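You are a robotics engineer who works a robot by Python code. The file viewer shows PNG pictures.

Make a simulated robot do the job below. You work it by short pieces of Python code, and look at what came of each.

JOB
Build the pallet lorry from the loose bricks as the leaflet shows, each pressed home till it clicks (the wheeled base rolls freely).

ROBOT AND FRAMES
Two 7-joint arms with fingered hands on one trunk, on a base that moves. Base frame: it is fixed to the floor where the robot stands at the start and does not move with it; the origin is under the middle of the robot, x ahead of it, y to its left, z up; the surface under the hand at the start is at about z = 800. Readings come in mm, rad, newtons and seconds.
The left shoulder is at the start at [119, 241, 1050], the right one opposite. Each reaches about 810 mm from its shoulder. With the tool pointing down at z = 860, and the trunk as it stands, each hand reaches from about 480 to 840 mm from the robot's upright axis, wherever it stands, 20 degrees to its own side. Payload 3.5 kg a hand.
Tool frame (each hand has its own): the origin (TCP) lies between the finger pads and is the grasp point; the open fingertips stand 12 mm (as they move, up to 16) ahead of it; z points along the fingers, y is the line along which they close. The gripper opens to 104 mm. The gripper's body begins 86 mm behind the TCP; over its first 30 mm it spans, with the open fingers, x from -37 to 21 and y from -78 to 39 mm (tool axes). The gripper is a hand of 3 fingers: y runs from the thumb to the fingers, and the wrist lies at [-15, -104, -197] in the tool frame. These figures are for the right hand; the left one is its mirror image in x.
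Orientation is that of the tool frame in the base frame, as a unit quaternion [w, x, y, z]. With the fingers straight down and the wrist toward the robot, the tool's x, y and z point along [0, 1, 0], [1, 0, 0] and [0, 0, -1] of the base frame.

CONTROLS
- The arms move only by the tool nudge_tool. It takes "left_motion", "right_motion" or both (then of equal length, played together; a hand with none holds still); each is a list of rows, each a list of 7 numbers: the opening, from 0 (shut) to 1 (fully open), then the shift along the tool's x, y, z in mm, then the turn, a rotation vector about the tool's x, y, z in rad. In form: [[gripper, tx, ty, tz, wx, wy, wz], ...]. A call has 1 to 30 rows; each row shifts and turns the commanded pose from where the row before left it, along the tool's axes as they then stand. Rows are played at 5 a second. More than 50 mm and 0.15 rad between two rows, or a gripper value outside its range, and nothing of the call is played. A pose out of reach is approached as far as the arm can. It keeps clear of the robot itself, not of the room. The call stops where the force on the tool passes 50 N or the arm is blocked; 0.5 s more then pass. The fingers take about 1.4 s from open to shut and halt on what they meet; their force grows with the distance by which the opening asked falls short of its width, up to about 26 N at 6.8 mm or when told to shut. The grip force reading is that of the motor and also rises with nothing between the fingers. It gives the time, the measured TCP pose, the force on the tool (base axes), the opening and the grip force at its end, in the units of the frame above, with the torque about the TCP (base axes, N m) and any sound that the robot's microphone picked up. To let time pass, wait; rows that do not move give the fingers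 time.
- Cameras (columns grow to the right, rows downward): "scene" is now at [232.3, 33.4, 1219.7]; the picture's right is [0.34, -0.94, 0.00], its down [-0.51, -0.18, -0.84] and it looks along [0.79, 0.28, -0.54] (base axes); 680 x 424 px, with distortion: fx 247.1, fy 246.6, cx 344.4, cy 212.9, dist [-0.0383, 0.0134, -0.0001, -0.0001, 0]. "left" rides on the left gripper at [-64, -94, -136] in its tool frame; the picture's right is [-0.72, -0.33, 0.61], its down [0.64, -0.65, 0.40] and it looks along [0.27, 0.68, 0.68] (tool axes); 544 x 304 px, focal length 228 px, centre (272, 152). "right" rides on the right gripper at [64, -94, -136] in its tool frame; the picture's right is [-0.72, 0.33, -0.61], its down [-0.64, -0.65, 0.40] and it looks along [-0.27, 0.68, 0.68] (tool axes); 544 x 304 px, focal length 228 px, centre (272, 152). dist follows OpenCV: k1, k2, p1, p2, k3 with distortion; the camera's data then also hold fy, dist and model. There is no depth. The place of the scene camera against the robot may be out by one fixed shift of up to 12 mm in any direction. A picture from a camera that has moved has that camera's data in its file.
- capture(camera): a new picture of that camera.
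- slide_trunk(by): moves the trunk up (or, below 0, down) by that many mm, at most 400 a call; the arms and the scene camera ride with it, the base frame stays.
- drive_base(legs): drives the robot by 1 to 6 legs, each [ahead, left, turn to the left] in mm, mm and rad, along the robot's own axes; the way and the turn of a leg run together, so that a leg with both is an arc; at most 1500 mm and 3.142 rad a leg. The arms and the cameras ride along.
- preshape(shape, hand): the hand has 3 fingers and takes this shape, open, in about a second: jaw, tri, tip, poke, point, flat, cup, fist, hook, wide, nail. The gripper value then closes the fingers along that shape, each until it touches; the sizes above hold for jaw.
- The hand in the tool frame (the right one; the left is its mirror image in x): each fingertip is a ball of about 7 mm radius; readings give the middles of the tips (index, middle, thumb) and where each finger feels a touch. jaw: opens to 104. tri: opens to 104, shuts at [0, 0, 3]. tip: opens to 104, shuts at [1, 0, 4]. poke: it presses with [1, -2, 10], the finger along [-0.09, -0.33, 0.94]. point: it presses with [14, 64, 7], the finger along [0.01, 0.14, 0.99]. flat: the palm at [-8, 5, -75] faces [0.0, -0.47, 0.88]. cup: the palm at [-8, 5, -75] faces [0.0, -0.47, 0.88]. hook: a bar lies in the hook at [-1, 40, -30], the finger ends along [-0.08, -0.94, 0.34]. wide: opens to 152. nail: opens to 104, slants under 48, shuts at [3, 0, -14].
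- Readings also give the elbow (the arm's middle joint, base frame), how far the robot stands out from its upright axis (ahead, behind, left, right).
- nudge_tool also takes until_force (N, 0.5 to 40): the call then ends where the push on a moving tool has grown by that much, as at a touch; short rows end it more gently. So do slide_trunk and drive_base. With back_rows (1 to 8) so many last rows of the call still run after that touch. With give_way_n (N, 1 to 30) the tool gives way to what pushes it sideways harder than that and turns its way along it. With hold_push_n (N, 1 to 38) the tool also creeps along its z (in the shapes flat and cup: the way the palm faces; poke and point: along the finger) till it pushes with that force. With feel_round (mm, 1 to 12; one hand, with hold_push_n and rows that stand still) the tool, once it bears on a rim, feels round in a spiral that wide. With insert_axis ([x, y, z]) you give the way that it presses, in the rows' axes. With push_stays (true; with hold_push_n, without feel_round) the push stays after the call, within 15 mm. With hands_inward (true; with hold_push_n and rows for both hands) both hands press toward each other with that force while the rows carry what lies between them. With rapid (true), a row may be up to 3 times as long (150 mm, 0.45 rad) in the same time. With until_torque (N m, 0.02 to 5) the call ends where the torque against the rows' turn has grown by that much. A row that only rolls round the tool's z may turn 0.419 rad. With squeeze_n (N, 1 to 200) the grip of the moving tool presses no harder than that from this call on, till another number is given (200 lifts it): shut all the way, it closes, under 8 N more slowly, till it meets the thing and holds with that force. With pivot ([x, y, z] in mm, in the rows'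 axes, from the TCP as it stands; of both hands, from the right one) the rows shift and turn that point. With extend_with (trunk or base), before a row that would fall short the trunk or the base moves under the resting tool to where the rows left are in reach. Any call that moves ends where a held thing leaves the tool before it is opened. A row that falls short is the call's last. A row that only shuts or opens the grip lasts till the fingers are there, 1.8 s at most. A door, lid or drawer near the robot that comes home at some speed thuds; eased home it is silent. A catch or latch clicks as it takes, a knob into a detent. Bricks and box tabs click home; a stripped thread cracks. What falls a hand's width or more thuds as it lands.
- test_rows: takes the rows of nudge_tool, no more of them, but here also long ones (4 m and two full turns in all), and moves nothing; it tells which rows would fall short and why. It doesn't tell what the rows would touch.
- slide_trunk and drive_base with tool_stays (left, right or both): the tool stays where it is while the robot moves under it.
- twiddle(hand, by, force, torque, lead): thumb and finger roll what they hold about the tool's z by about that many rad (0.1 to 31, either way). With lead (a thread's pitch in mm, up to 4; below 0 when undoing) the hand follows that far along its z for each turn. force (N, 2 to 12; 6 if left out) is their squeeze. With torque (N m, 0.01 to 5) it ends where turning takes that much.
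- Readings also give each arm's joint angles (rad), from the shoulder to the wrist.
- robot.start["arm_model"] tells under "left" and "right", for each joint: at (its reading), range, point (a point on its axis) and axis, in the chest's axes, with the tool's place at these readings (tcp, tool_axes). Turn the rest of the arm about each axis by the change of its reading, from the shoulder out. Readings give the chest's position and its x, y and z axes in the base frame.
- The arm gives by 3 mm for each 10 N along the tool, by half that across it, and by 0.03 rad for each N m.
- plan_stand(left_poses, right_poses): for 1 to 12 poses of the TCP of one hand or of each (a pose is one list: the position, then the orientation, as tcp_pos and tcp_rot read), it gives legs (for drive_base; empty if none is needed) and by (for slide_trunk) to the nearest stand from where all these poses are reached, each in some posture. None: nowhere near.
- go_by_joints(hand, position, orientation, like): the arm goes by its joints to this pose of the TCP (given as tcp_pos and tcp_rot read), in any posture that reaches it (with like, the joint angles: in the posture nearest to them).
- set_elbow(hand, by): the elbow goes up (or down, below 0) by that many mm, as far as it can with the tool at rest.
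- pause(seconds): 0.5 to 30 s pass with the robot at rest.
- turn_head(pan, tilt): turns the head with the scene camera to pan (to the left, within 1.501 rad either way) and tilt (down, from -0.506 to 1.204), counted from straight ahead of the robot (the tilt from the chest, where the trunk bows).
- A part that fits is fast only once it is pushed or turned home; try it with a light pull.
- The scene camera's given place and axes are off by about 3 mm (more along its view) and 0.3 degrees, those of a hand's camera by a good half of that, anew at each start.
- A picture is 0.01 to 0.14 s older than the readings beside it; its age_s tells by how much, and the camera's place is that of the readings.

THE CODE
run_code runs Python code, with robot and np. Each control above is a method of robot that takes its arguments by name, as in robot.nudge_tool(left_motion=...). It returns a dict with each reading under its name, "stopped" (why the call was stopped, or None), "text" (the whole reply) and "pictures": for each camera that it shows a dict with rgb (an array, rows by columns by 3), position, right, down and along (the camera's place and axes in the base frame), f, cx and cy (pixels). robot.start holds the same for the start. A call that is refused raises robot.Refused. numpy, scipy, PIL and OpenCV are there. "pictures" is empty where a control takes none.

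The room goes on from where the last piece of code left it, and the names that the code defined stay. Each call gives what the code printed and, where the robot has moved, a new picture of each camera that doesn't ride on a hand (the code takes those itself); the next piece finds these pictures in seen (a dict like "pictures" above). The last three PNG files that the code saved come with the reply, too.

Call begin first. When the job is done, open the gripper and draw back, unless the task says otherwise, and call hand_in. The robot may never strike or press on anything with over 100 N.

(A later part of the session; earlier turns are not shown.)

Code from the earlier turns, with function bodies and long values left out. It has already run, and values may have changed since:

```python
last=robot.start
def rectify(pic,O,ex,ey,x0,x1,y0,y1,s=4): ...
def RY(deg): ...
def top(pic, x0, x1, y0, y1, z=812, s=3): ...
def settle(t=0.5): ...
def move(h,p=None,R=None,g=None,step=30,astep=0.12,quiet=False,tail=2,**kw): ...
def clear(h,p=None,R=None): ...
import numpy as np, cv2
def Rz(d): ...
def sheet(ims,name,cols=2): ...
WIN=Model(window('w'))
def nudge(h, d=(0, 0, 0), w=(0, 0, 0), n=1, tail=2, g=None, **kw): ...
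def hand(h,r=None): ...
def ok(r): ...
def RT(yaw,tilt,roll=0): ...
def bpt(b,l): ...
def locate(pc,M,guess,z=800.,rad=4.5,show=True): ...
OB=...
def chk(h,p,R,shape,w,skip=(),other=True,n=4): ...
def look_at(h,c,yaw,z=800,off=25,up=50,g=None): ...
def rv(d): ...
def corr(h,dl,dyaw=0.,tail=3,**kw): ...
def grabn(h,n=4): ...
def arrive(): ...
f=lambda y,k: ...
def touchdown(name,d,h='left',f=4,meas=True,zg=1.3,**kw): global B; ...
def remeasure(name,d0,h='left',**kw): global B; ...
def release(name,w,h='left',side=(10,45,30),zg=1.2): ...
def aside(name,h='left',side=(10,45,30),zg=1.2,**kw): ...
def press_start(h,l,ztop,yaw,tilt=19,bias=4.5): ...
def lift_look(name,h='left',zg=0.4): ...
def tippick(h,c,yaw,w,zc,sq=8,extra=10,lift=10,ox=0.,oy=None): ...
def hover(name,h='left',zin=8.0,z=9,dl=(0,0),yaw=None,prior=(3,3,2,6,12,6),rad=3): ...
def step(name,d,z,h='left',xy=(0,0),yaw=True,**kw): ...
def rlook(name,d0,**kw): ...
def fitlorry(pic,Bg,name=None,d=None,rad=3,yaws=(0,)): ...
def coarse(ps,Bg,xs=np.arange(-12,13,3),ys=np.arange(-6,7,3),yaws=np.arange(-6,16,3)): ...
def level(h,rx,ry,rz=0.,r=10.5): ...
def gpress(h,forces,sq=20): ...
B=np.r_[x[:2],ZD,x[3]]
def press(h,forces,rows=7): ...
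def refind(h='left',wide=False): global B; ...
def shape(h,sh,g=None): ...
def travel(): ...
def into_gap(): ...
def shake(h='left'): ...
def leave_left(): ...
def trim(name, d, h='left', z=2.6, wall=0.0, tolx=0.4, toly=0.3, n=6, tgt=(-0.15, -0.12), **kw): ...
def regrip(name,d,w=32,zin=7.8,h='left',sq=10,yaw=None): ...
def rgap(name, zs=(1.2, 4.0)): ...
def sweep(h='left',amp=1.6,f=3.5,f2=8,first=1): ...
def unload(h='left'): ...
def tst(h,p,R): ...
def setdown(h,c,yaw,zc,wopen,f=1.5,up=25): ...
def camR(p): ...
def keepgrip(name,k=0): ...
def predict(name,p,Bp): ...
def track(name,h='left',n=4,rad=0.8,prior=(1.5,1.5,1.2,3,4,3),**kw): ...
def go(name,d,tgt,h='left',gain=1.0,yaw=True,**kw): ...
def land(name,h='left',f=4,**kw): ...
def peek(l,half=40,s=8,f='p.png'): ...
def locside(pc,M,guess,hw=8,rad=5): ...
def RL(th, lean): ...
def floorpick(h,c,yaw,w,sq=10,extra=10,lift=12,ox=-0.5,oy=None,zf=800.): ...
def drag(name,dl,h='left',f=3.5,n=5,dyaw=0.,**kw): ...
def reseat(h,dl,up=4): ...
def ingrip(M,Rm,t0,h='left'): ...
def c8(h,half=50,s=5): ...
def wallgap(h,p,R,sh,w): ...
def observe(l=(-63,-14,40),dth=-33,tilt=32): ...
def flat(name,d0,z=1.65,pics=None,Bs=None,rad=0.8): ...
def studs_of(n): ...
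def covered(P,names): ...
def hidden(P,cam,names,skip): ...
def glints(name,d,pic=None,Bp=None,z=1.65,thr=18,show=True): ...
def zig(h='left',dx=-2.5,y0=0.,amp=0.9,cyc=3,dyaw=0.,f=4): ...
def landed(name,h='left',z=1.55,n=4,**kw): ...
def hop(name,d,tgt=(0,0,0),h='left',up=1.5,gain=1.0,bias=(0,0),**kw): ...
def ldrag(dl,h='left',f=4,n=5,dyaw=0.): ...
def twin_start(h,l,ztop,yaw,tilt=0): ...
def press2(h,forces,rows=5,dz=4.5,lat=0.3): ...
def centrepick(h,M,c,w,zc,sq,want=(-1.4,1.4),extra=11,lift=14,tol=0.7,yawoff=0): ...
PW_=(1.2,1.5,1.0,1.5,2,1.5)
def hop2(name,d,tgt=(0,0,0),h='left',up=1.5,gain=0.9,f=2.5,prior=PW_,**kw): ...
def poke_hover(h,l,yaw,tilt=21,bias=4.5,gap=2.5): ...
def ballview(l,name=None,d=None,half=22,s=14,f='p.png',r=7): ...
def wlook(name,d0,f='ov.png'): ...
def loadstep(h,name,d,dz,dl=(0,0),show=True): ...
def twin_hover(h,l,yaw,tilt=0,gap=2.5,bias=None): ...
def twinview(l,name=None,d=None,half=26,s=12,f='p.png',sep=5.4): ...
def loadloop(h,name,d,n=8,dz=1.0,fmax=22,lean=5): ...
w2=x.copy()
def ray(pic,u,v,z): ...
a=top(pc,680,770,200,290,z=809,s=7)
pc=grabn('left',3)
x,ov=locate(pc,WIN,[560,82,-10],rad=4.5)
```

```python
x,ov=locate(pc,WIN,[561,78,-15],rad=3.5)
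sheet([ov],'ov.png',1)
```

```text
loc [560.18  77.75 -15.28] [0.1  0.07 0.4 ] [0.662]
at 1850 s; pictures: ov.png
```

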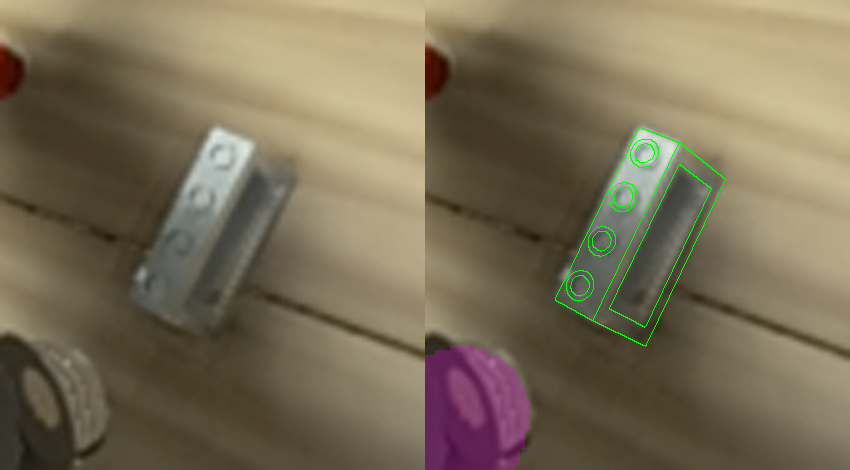

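```python
w2=x.copy()
tst('left',(w2[0],w2[1],816),RY(w2[2]));clear('left',(w2[0],w2[1],816),RY(w2[2]));chk('left',(w2[0],w2[1],816),RY(w2[2]),'tip',43)
ov=centrepick('left',WIN,w2,32,812.5,sq=10)
print(last['left_elbow']);clear('left')
sheet([ov,c8('left')],'ov.png',1)
```

```text
left [560.  78. 816.] every row is in reach | left fingertips at the last pose, as now bent (base frame): [[587.0, 72.0, 812.0], [559.0, 89.0, 863.0], [532.0, 87.0, 813.0]]
left (wall,leaflet) {'tcp': (274, 245), 'wrist': (376, 161), 'cam': (374, 241), 'fore': (417, 139), 'elbow': (499, 197)}
chk left [(43.5, 'y24'), (44.1, 'bplate'), (57.4, 'bush3'), (68.4, 'beige')]
loc [560.56  77.41 -16.31] [0.14 0.09 0.52] [0.801]
  in tool [-1.62  2.43  2.98]
shut [558.5, 79.8, 816.1] [-1.0, -0.5, 0.4]
  tips [[-0.5, 18.9, 3.6], [8.4, -2.8, -56.4], [-0.1, -20.3, 2.9]] touch [[0.2, 15.8, 3.3], None, [0.0, -15.7, 2.9]] w 28.7 gf 9.6
  tips [[-0.5, 18.9, 3.6], [7.5, -1.7, -58.0], [-0.1, -20.3, 2.9]] touch [[-0.4, 16.4, 4.0], None, [0.7, -15.8, 2.6]] w 28.7 gf 10.2
[331.3, 333.7, 1150.4]
left (wall,leaflet) {'tcp': (276, 238), 'wrist': (378, 161), 'cam': (376, 239), 'fore': (433, 141), 'elbow': (542, 241)}
at 1859 s; pictures: scene, ov.png
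```

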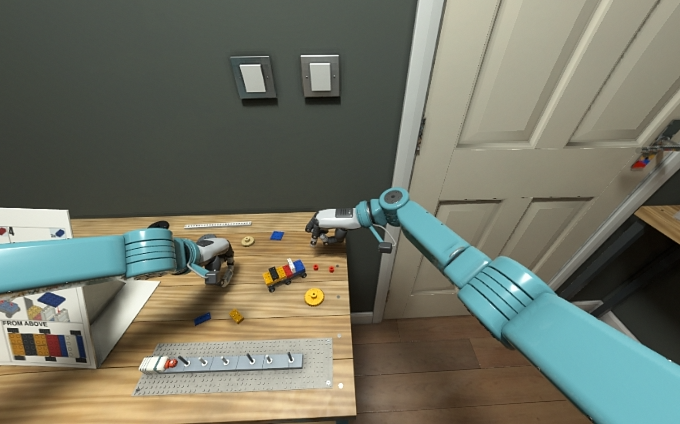

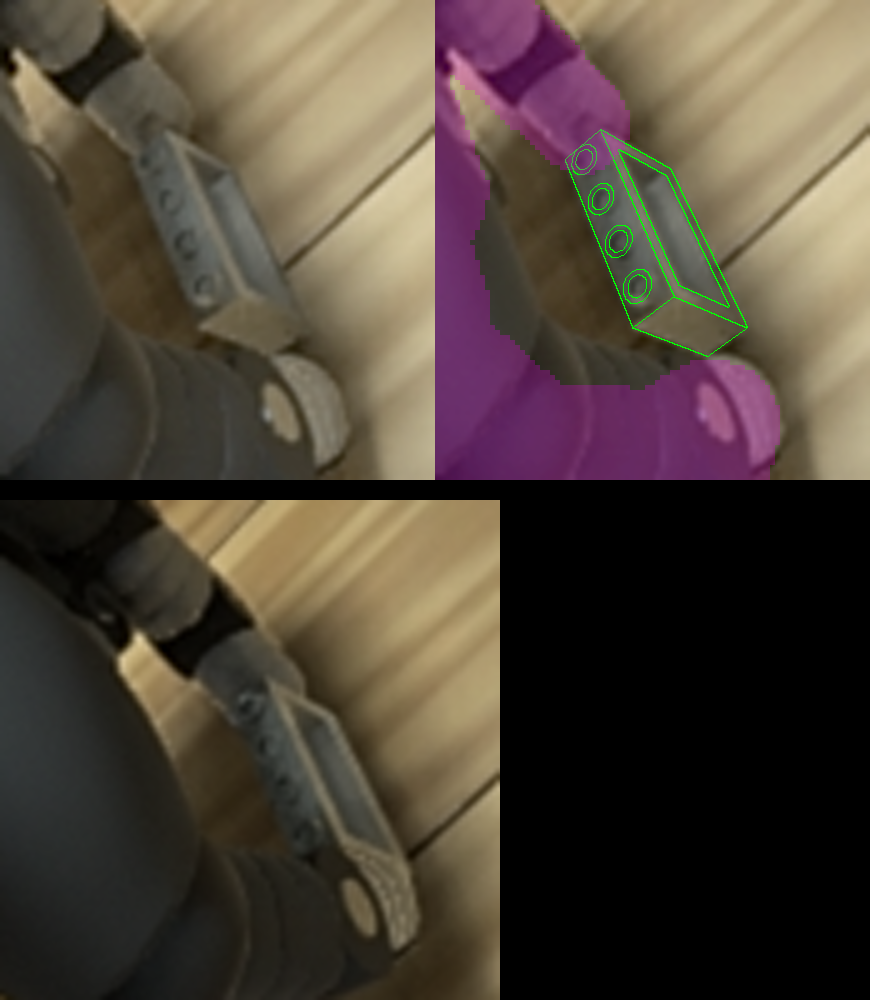

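```python
Ro=RT(B[3]-33,32);po=bpt(B,(-112,-18,38));chk('right',po,Ro,'poke',0);tst('right',po,Ro);clear('right',po,Ro)
ok(move('right',po,Ro,quiet=True,step=12))
ok(nudge('left',(0,0,40),n=4,tail=0))
d=hover('winB',zin=12.5,z=10,dl=(0,0),prior=(3,3,2,6,20,6),rad=3)
```

```text
chk right [(48.0, 'bush1'), (53.0, 'bush2'), (54.7, 'base'), (65.2, 'wheels')]
right [ 600. -154.  854.] every row is in reach | right fingertips at the last pose, as now bent (base frame): [[598.0, -151.0, 852.0], [601.0, -184.0, 891.0], [587.0, -176.0, 887.0]]
right (wall,leaflet) {'tcp': (197, 457), 'wrist': (201, 614), 'cam': (276, 561), 'fore': (289, 623), 'elbow': (466, 675)}
chk left [(39.3, 'bush1'), (43.3, 'ygear'), (46.4, 'otherhand'), (64.7, 'bush2')]
  tips [[-0.5, 18.9, 3.6], [7.5, -1.7, -58.0], [-0.1, -20.3, 2.9]] touch [[0.4, 15.1, 4.2], None, [0.0, -16.5, 3.1]] w 28.6 gf 10.4
  lorry by left [548.32 -53.42 815.46 107.36] [0.05 0.09 0.12 0.06] [0.504]
  lorry by right [547.49 -50.28 816.33 107.33] [0.05 0.2  0.1  0.06] [0.457]
  part winB d [-0.16  0.58 10.56 -0.2  -0.56 -0.63] sd [0.06 0.13 0.06 0.33 0.25 0.27] [0.452, 0.474]
at 1867 s; pictures: scene, ov.png
```

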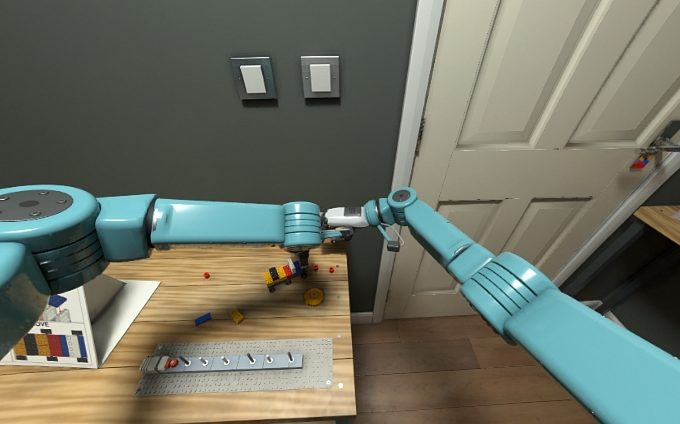

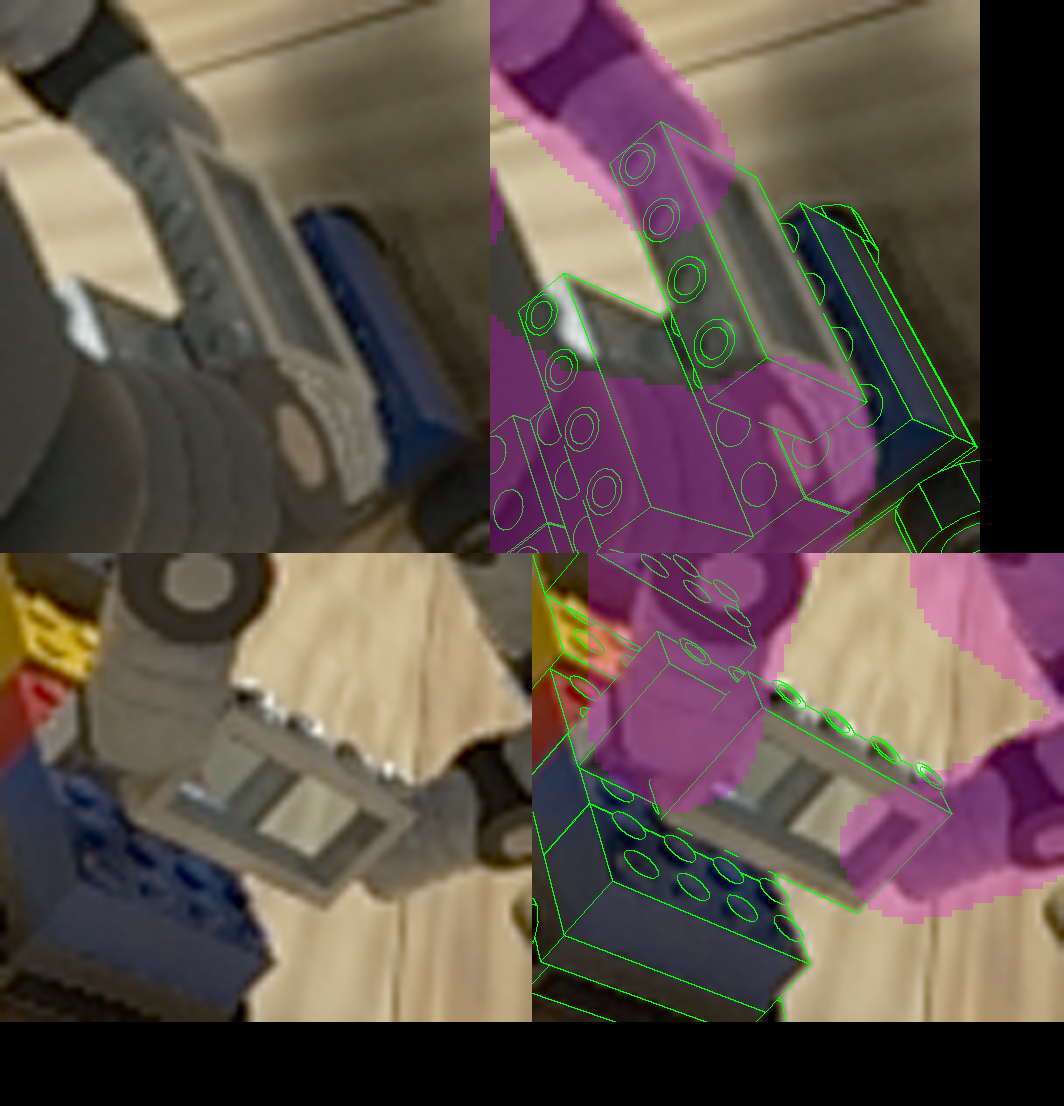

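```python
keepgrip('winB')
d=go('winB',d,(0.2,0.3,3.8),prior=PW_)
```

```text
[558.7, -93.3, 844.9] [0.9, 0.2, 0.6] None
  lorry by left [547.81 -52.92 816.58 107.45] [0.529]
  lorry by right [547.24 -50.96 816.81 107.25] [0.489]
  by grip [ 0.6  -0.08  4.08 -0.13 -0.62 -0.73]
  part winB d [ 0.7   0.23  4.22  0.01 -0.34 -2.98] sd [0.06 0.11 0.06 0.29 0.24 0.24] [0.42, 0.505]
at 1869 s; pictures: scene, ov.png
```

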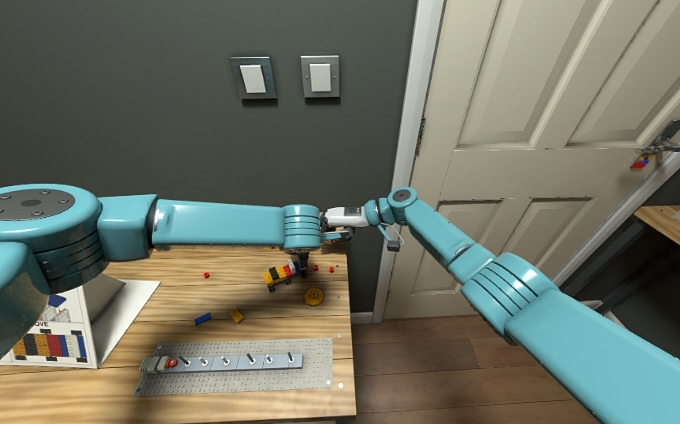

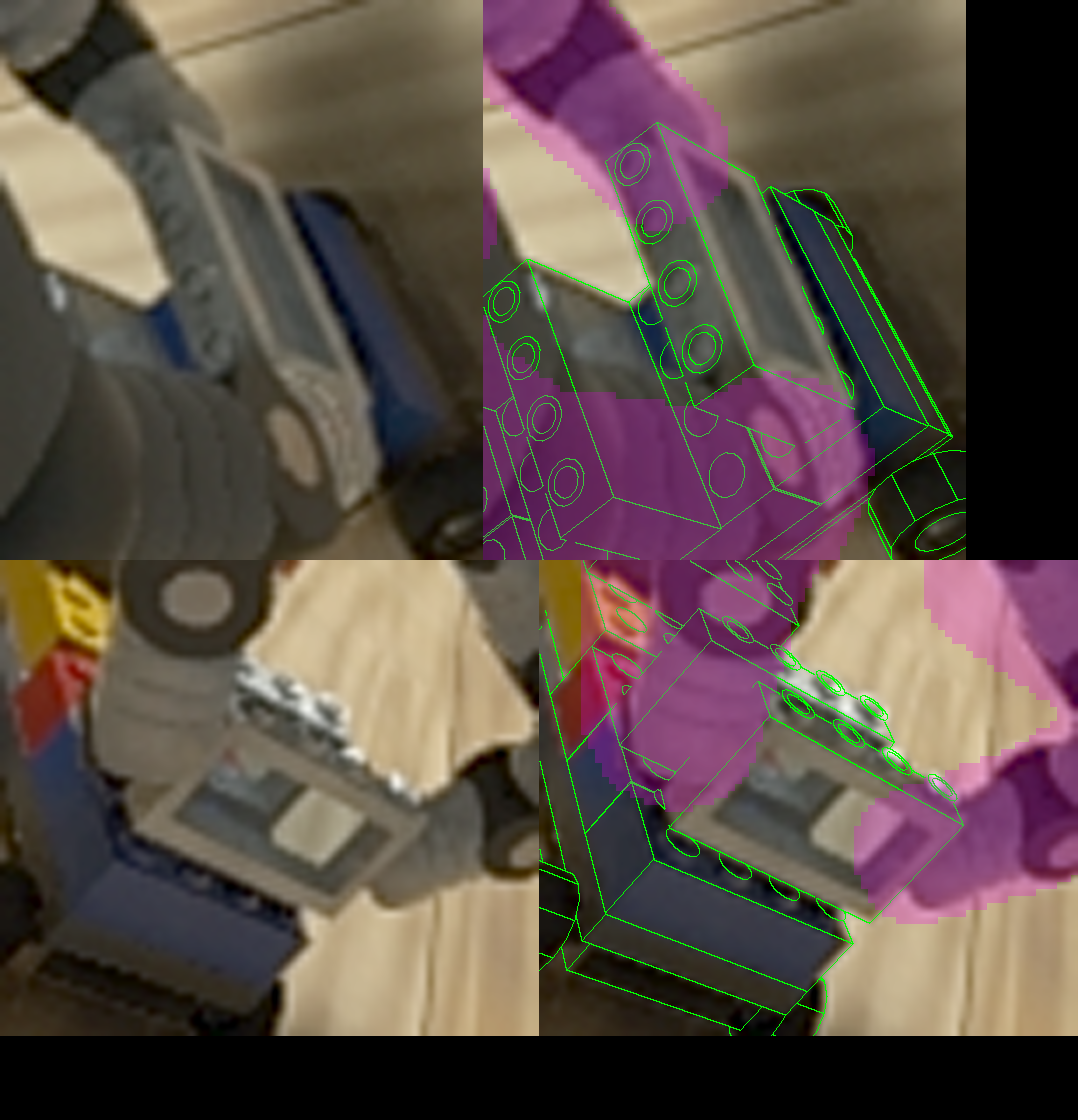

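```python
def face(pic,Bp,x=-48,y0=-24,y1=24,z0=-6,z1=40,s=14,gamma=0.6):
    RB=Rz(Bp[3]);q=dict(pic);q['rgb']=np.clip(pic['rgb'],0,255)
    # seen from the front: picture right = -y(lorry)
    a=rectify(q,bpt(Bp,(x,0,0)),RB@np.array([0,-1.,0]),np.array([0,0,-1.]),-y1,-y0,-z1,-z0,s)
    a=(255*(np.clip(a,0,255)/255.)**gamma).astype(np.uint8).copy()
    return a
def faceview(name,x=-48,zs=(0,9.6),n=5,z0=-6,z1=40,s=14,d=None,f='p.png',ys=(-16,16)):
    ims=[];out=[]
    for h in('left','right'):
        pc=grabn(h,n);Bp=fitlorry(pc,B,name,d)[0];a=face(pc,Bp,x,z0=z0,z1=z1,s=s);out.append((pc,Bp))
        for z in zs:
            for X in(0,a.shape[1]-40): cv2.line(a,(X,int((z1-z)*s)),(X+40,int((z1-z)*s)),(0,255,0),1)
        for y in ys:
            for Y in(0,a.shape[0]-30): cv2.line(a,(int((24-y)*s),Y),(int((24-y)*s),Y+30),(0,255,0),1)
        ims.append(a)
    sheet(ims,f,2);return out
fv=faceview('winB',zs=(0,9.6,9.6+d[2],28.8+d[2]),d=d)
for i in range(3): track('winB',prior=PW_,show=False)
```

```text
lorry by left [547.81 -52.9  816.55 107.45] [0.528]
  lorry by right [547.22 -50.99 816.84 107.26] [0.492]
  by grip [ 0.58 -0.07  4.11 -0.13 -0.62 -0.73]
  part winB d [ 0.69  0.26  4.2   0.15 -0.31 -2.84] sd [0.06 0.12 0.05 0.31 0.23 0.25] [0.418, 0.508]
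  lorry by left [547.79 -52.96 816.63 107.44] [0.527]
  lorry by right [547.23 -50.94 816.81 107.26] [0.491]
  by grip [ 0.63 -0.13  4.03 -0.13 -0.62 -0.71]
  part winB d [ 0.73  0.27  4.18  0.17 -0.39 -2.86] sd [0.06 0.11 0.06 0.29 0.23 0.25] [0.429, 0.506]
  lorry by left [547.79 -52.95 816.62 107.44] [0.526]
  lorry by right [547.24 -50.95 816.81 107.25] [0.493]
  by grip [ 0.62 -0.12  4.04 -0.13 -0.62 -0.72]
  part winB d [ 0.72  0.1   4.13 -0.09 -0.28 -2.92] sd [0.06 0.11 0.05 0.28 0.22 0.25] [0.428, 0.504]
at 1869 s; pictures: p.png
```

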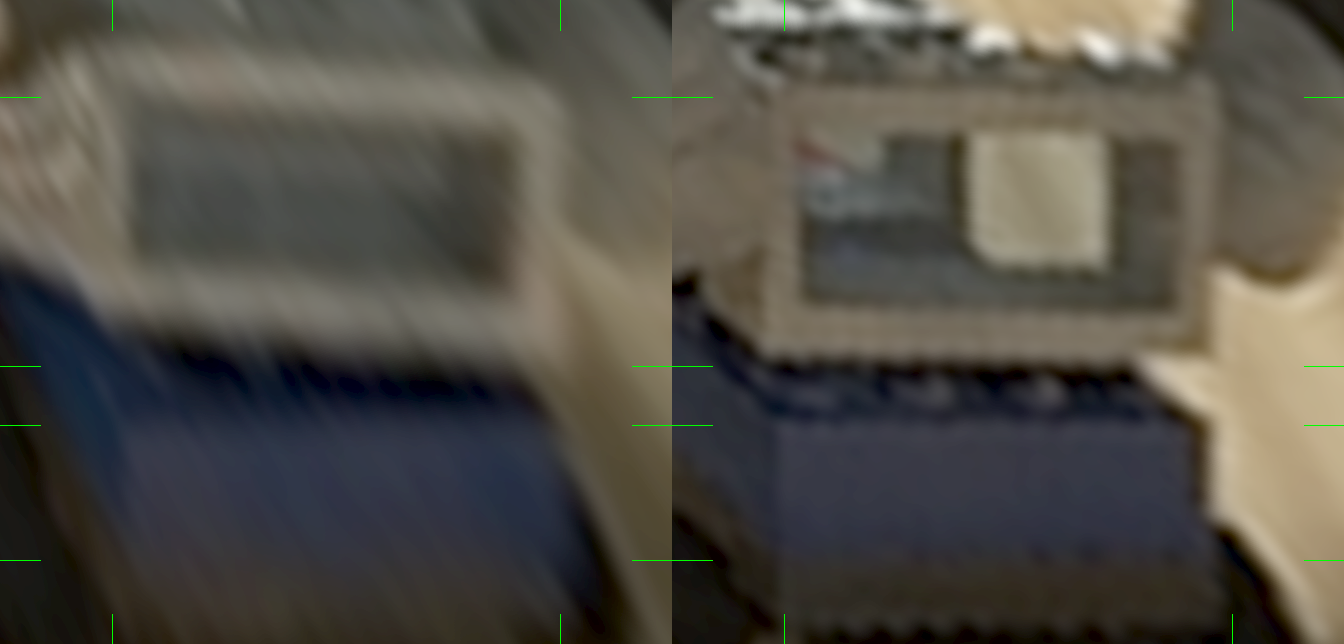

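```python
keepgrip('winB')
ok(corr('left',(-0.4,0,0),dyaw=2.8,n=2,until_force=3))
d=track('winB',prior=PW_)
fv=faceview('winB',zs=(0,9.6,9.6+d[2],28.8+d[2]),d=d)
```

```text
lorry by left [548.52 -53.44 815.45 107.43] [0.516]
  lorry by right [547.47 -50.49 816.52 107.33] [0.47]
  by grip [ 0.62 -0.73  3.53 -0.06 -0.17 -0.12]
  part winB d [ 0.38 -1.03  3.31  0.35 -0.34  1.39] sd [0.07 0.12 0.06 0.31 0.24 0.25] [0.466, 0.497]
at 1870 s; pictures: scene, ov.png, p.png
```

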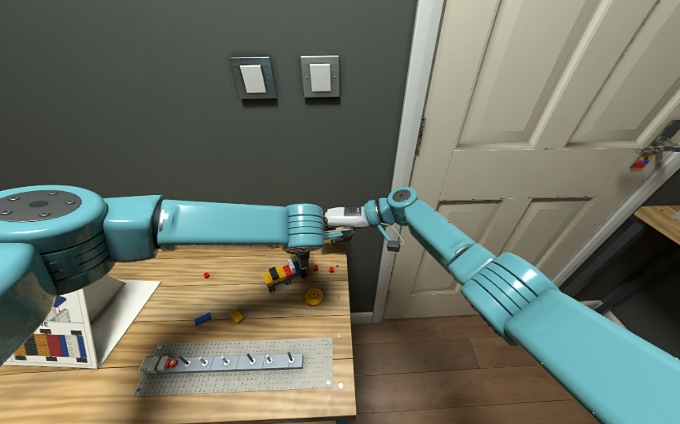

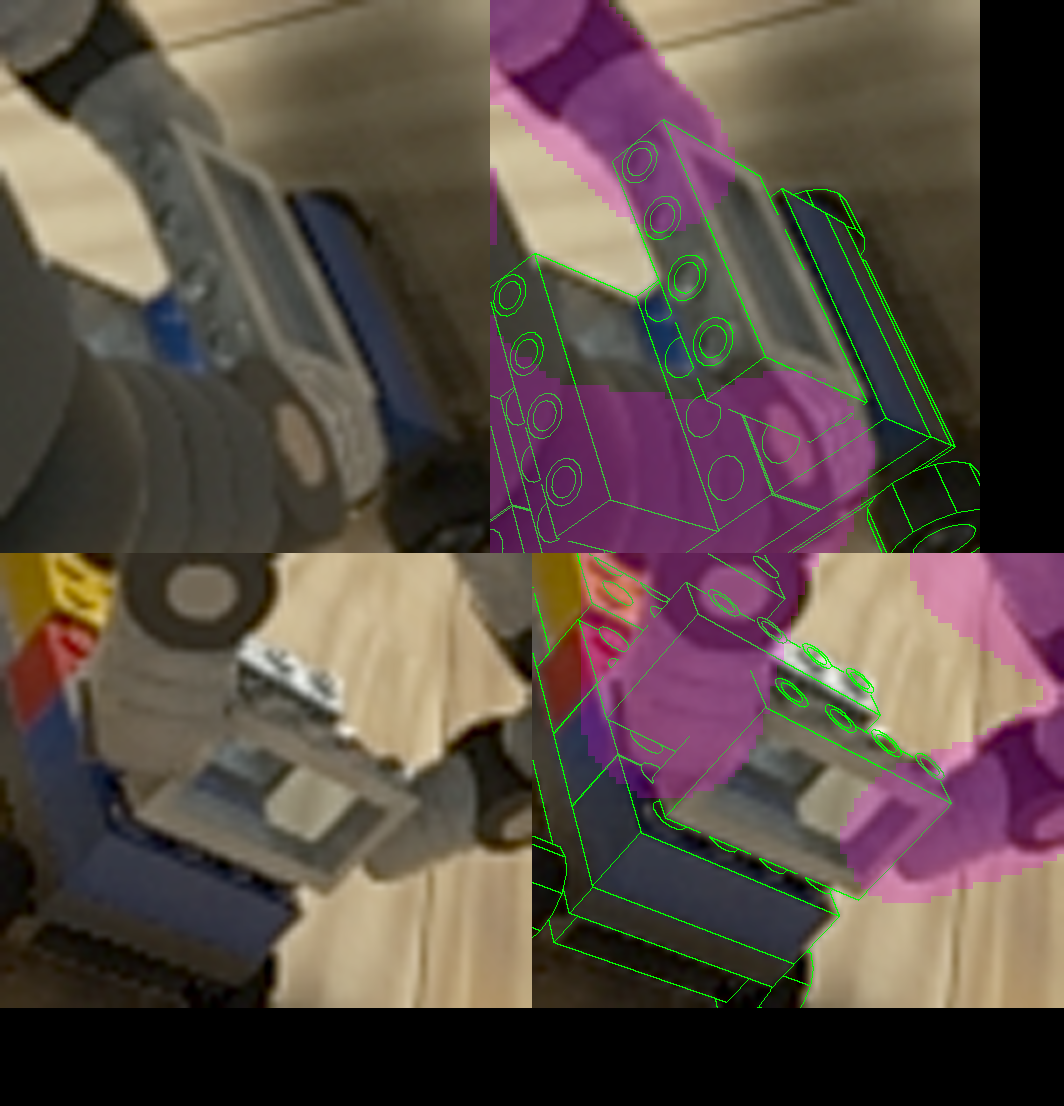

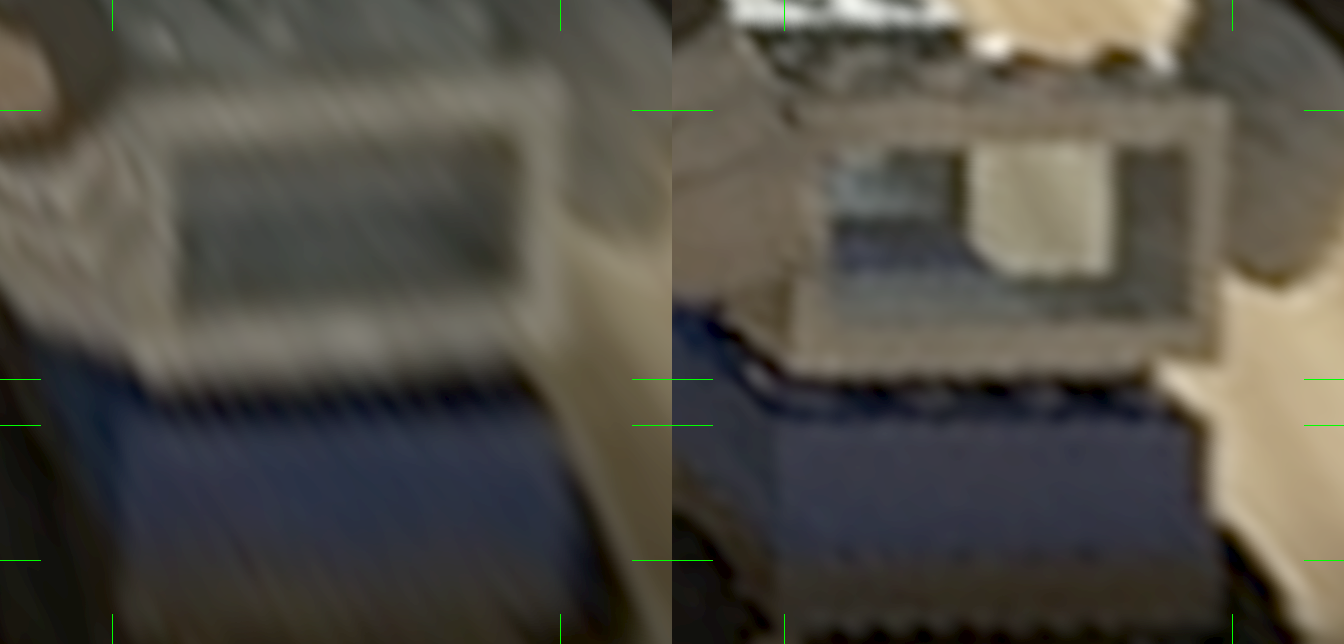

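```python
keepgrip('winB')
ok(corr('left',(-0.1,1.3,0),dyaw=-1.0,n=2,until_force=3))
d=track('winB',prior=PW_)
fv=faceview('winB',zs=(0,9.6,9.6+d[2],28.8+d[2]),d=d)
```

```text
lorry by left [548.52 -53.04 815.61 107.69] [0.512]
  lorry by right [547.47 -50.52 816.54 107.35] [0.454]
  by grip [ 0.36  0.31  3.68  0.28 -0.28  0.48]
  part winB d [ 0.44  0.38  3.3   0.83 -0.03  0.47] sd [0.07 0.14 0.06 0.33 0.27 0.25] [0.463, 0.479]
at 1871 s; pictures: scene, ov.png, p.png
```

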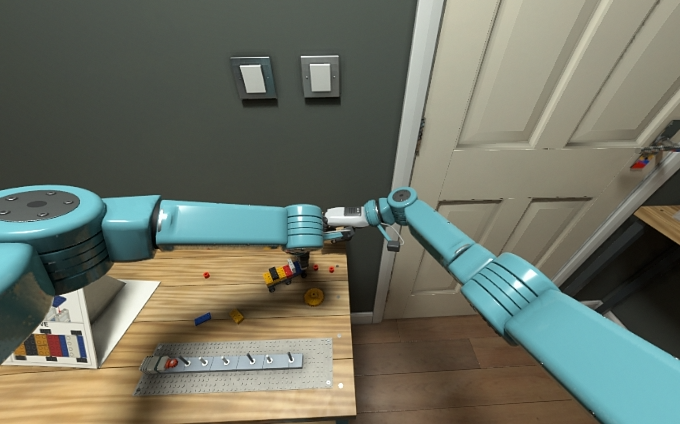

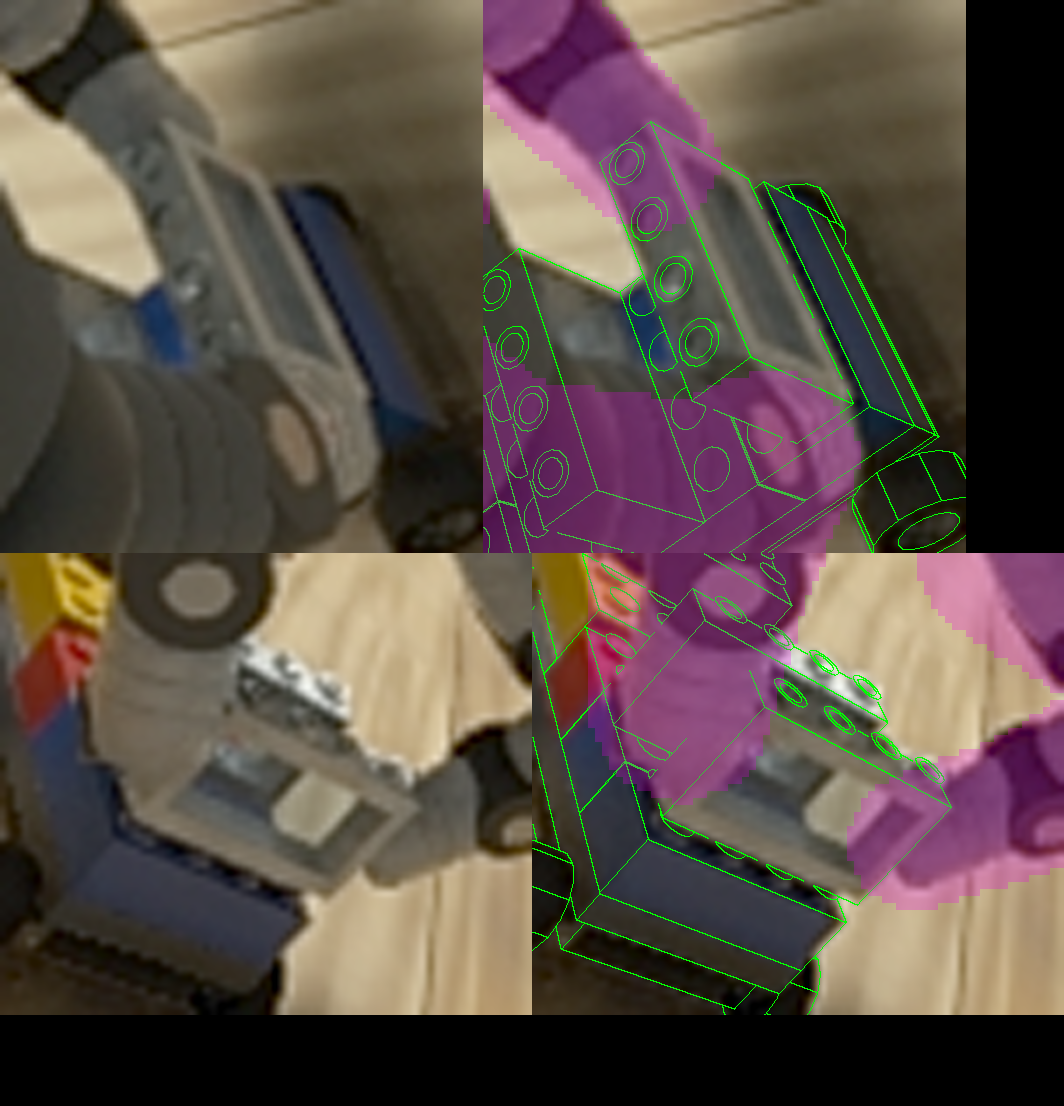

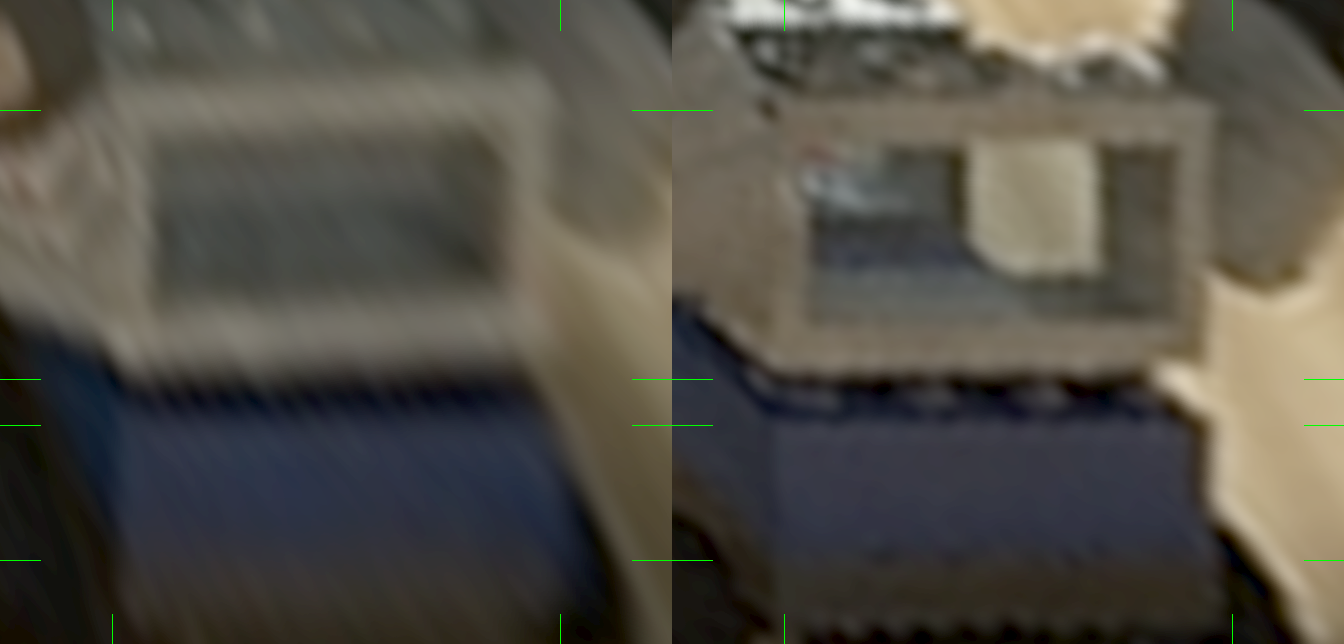

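```python
keepgrip('winB')
r=nudge('left',(0,0,-3.0),n=8,tail=0,until_force=1.6);print(r['left_tcp_pos'],r['left_ft_force'],r['stopped'])
r=settle();print(r['left_tcp_pos'],r['left_mean force'])
d=track('winB',prior=PW_)
fv=faceview('winB',zs=(0,9.6,9.6+d[2],28.8+d[2]),d=d)
```

```text
[559.3, -93.4, 841.7] [0.1, 0.0, 0.4] None
[559.3, -93.4, 841.5] [0.32, 0.31, 1.75]
  lorry by left [547.83 -53.37 815.71 108.06] [0.527]
  lorry by right [546.95 -50.46 816.34 107.97] [0.455]
  by grip [ 0.31  0.23  0.68  0.85 -0.13 -0.01]
  part winB d [ 0.62 -0.19  1.19  0.03 -0.65 -0.32] sd [0.1  0.13 0.07 0.33 0.33 0.28] [0.456, 0.498]
at 1873 s; pictures: scene, ov.png, p.png
```

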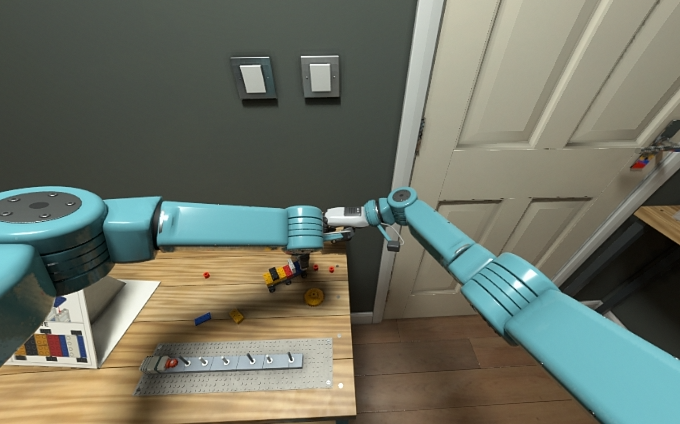

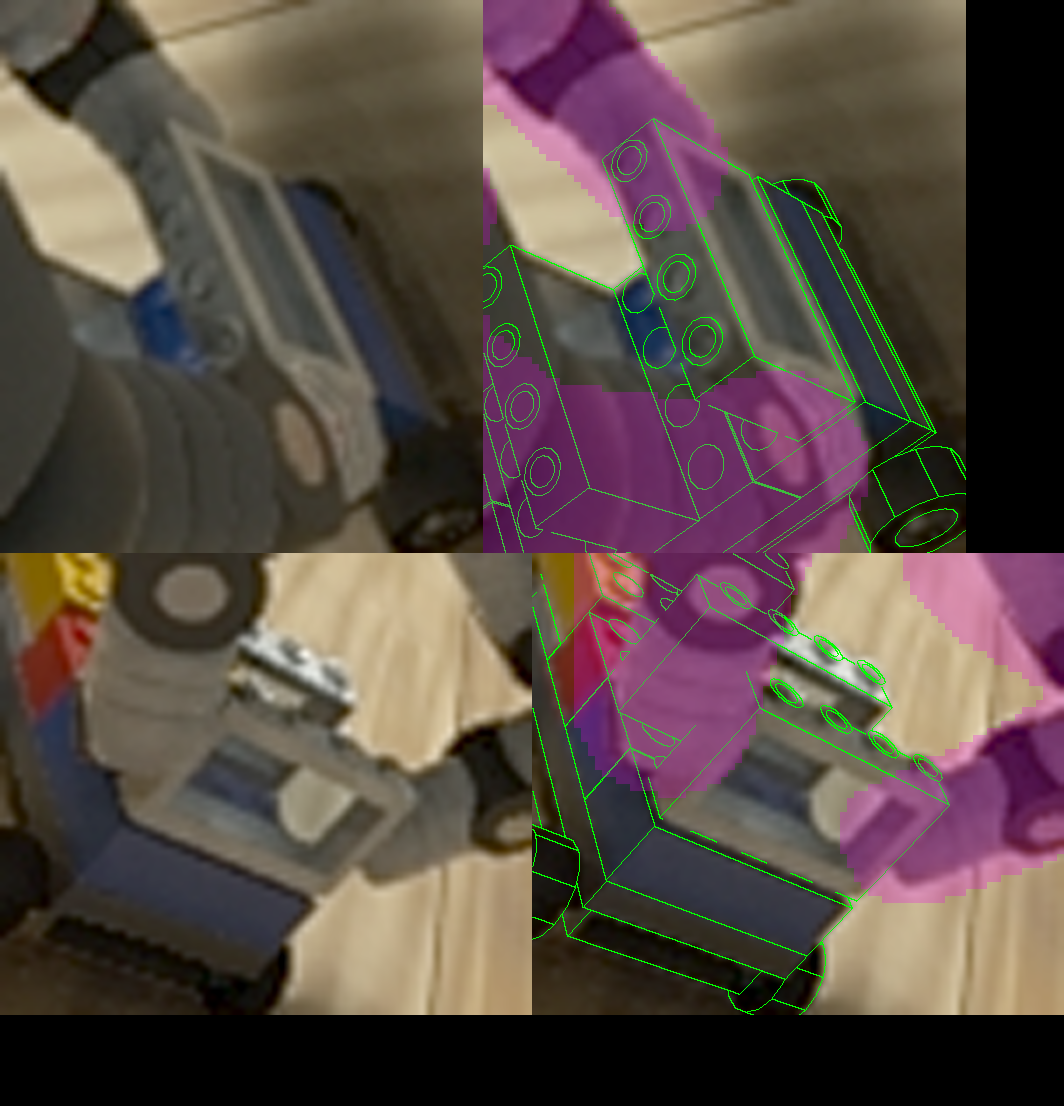

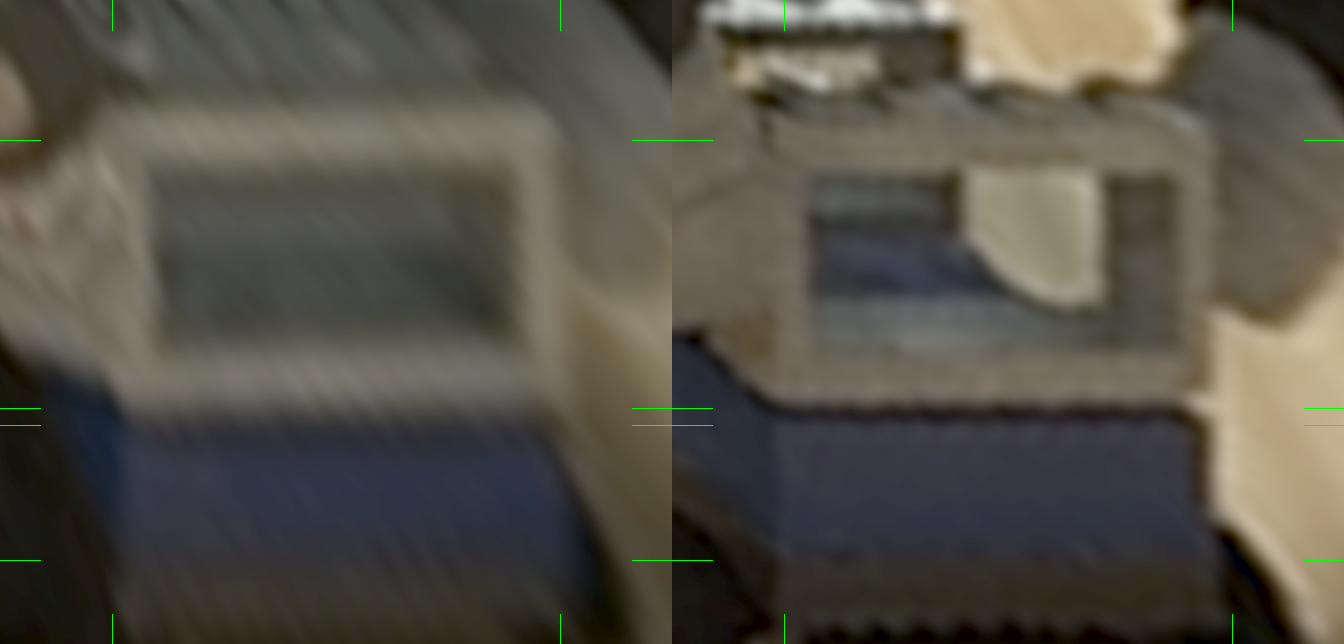

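```python
keepgrip('winB')
r=corr('left',(0,1.6,0),n=4,tail=3);print(r['left_tcp_pos'],Rz(B[3]).T@np.array(r['left_mean force']))
d=track('winB',prior=PW_)
fv=faceview('winB',zs=(0,9.6,9.6+d[2],28.8+d[2]),d=d)
```

```text
[557.5, -94.4, 841.2] [ 0.03 -0.74  0.73]
  lorry by left [546.79 -54.09 815.21 107.9 ] [0.523]
  lorry by right [545.9  -51.4  816.48 107.85] [0.495]
  by grip [ 0.81 -0.28  1.02  0.07 -0.61 -0.17]
  part winB d [ 0.64 -0.36  1.26 -0.21 -0.63 -0.54] sd [0.1  0.16 0.06 0.36 0.35 0.33] [0.479, 0.549]
at 1875 s; pictures: scene, ov.png, p.png
```

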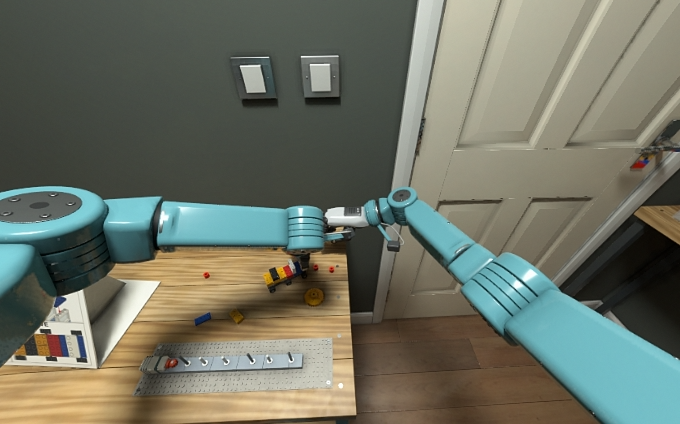

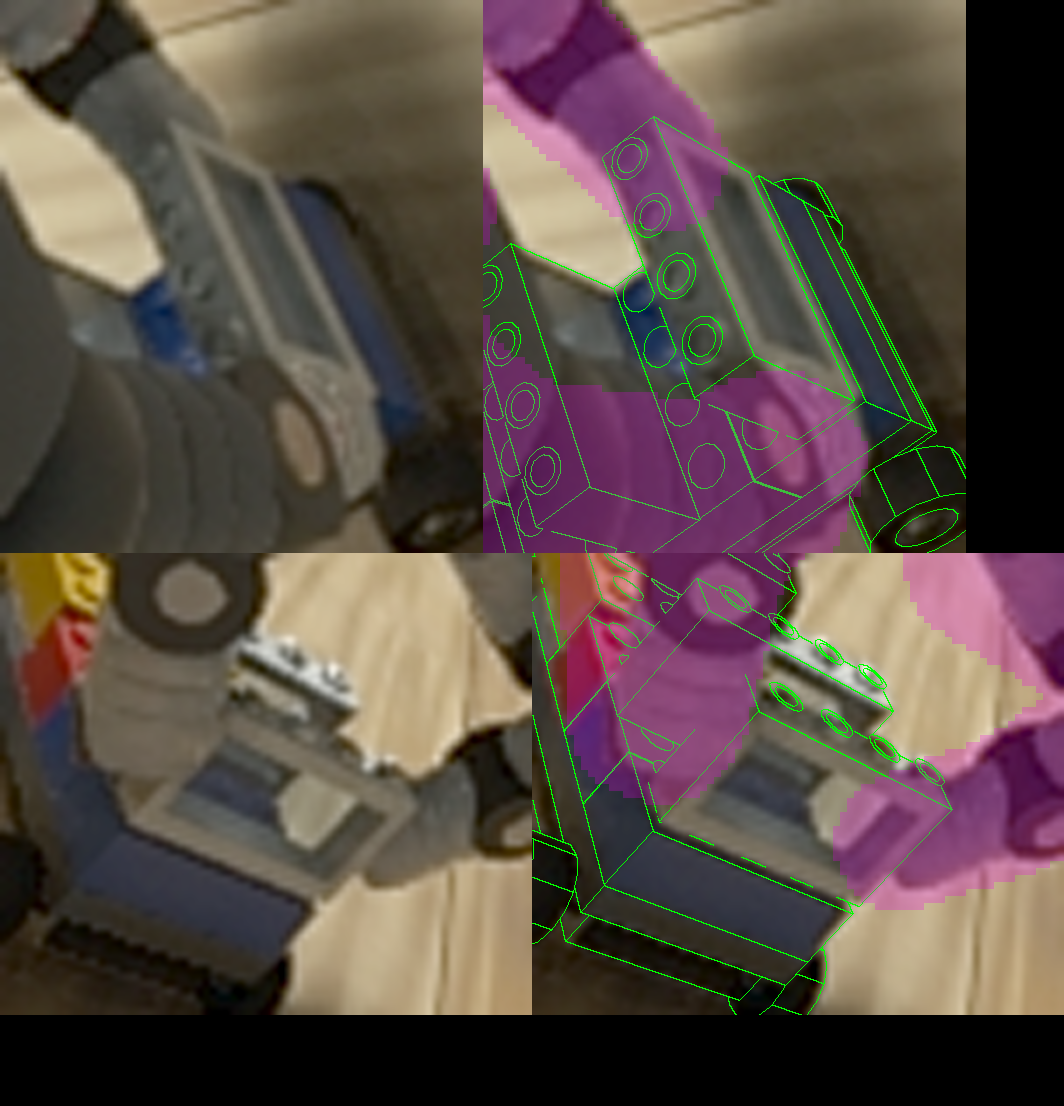

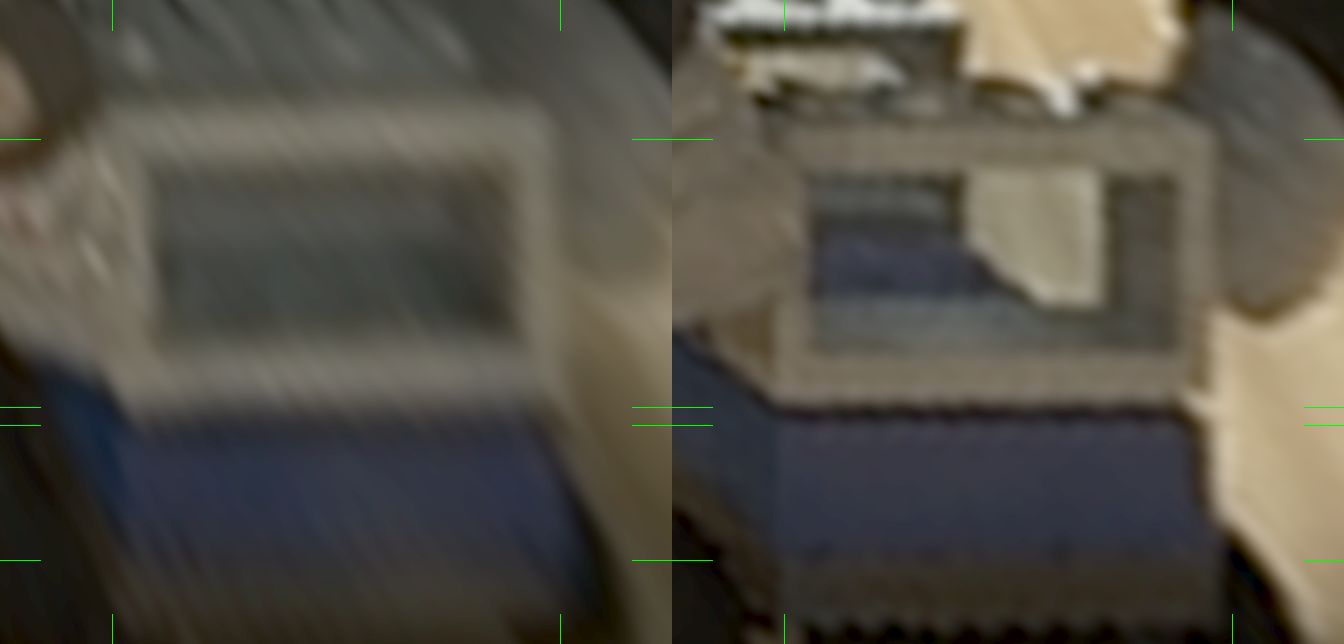

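```python
r=corr('left',(0,-0.3,0),n=1,tail=3);print(r['left_tcp_pos'],Rz(B[3]).T@np.array(r['left_mean force']))
d=release('winB',43)
fv=faceview('winB',zs=(0,9.6,9.6+d[2],28.8+d[2]),d=d)
```

```text
[557.5, -94.4, 841.2] [-0.45 -0.49  0.27]
  tips [[0.3, 28.7, 5.0], [8.9, -1.9, -48.2], [-0.3, -28.4, 3.5]] touch None w 43.1 gf 0.0
  lorry by left [546.38 -53.24 815.7  107.82] [0.03 0.06 0.14 0.04] [0.483]
  lorry by right [545.89 -50.55 816.1  107.98] [0.04 0.16 0.08 0.06] [0.503]
  part winB d [ 0.11 -0.01  1.82 -0.4   1.12  0.32] sd [0.04 0.05 0.04 0.17 0.14 0.1 ] [0.361, 0.481]
at 1881 s; pictures: scene, ov.png, p.png
```

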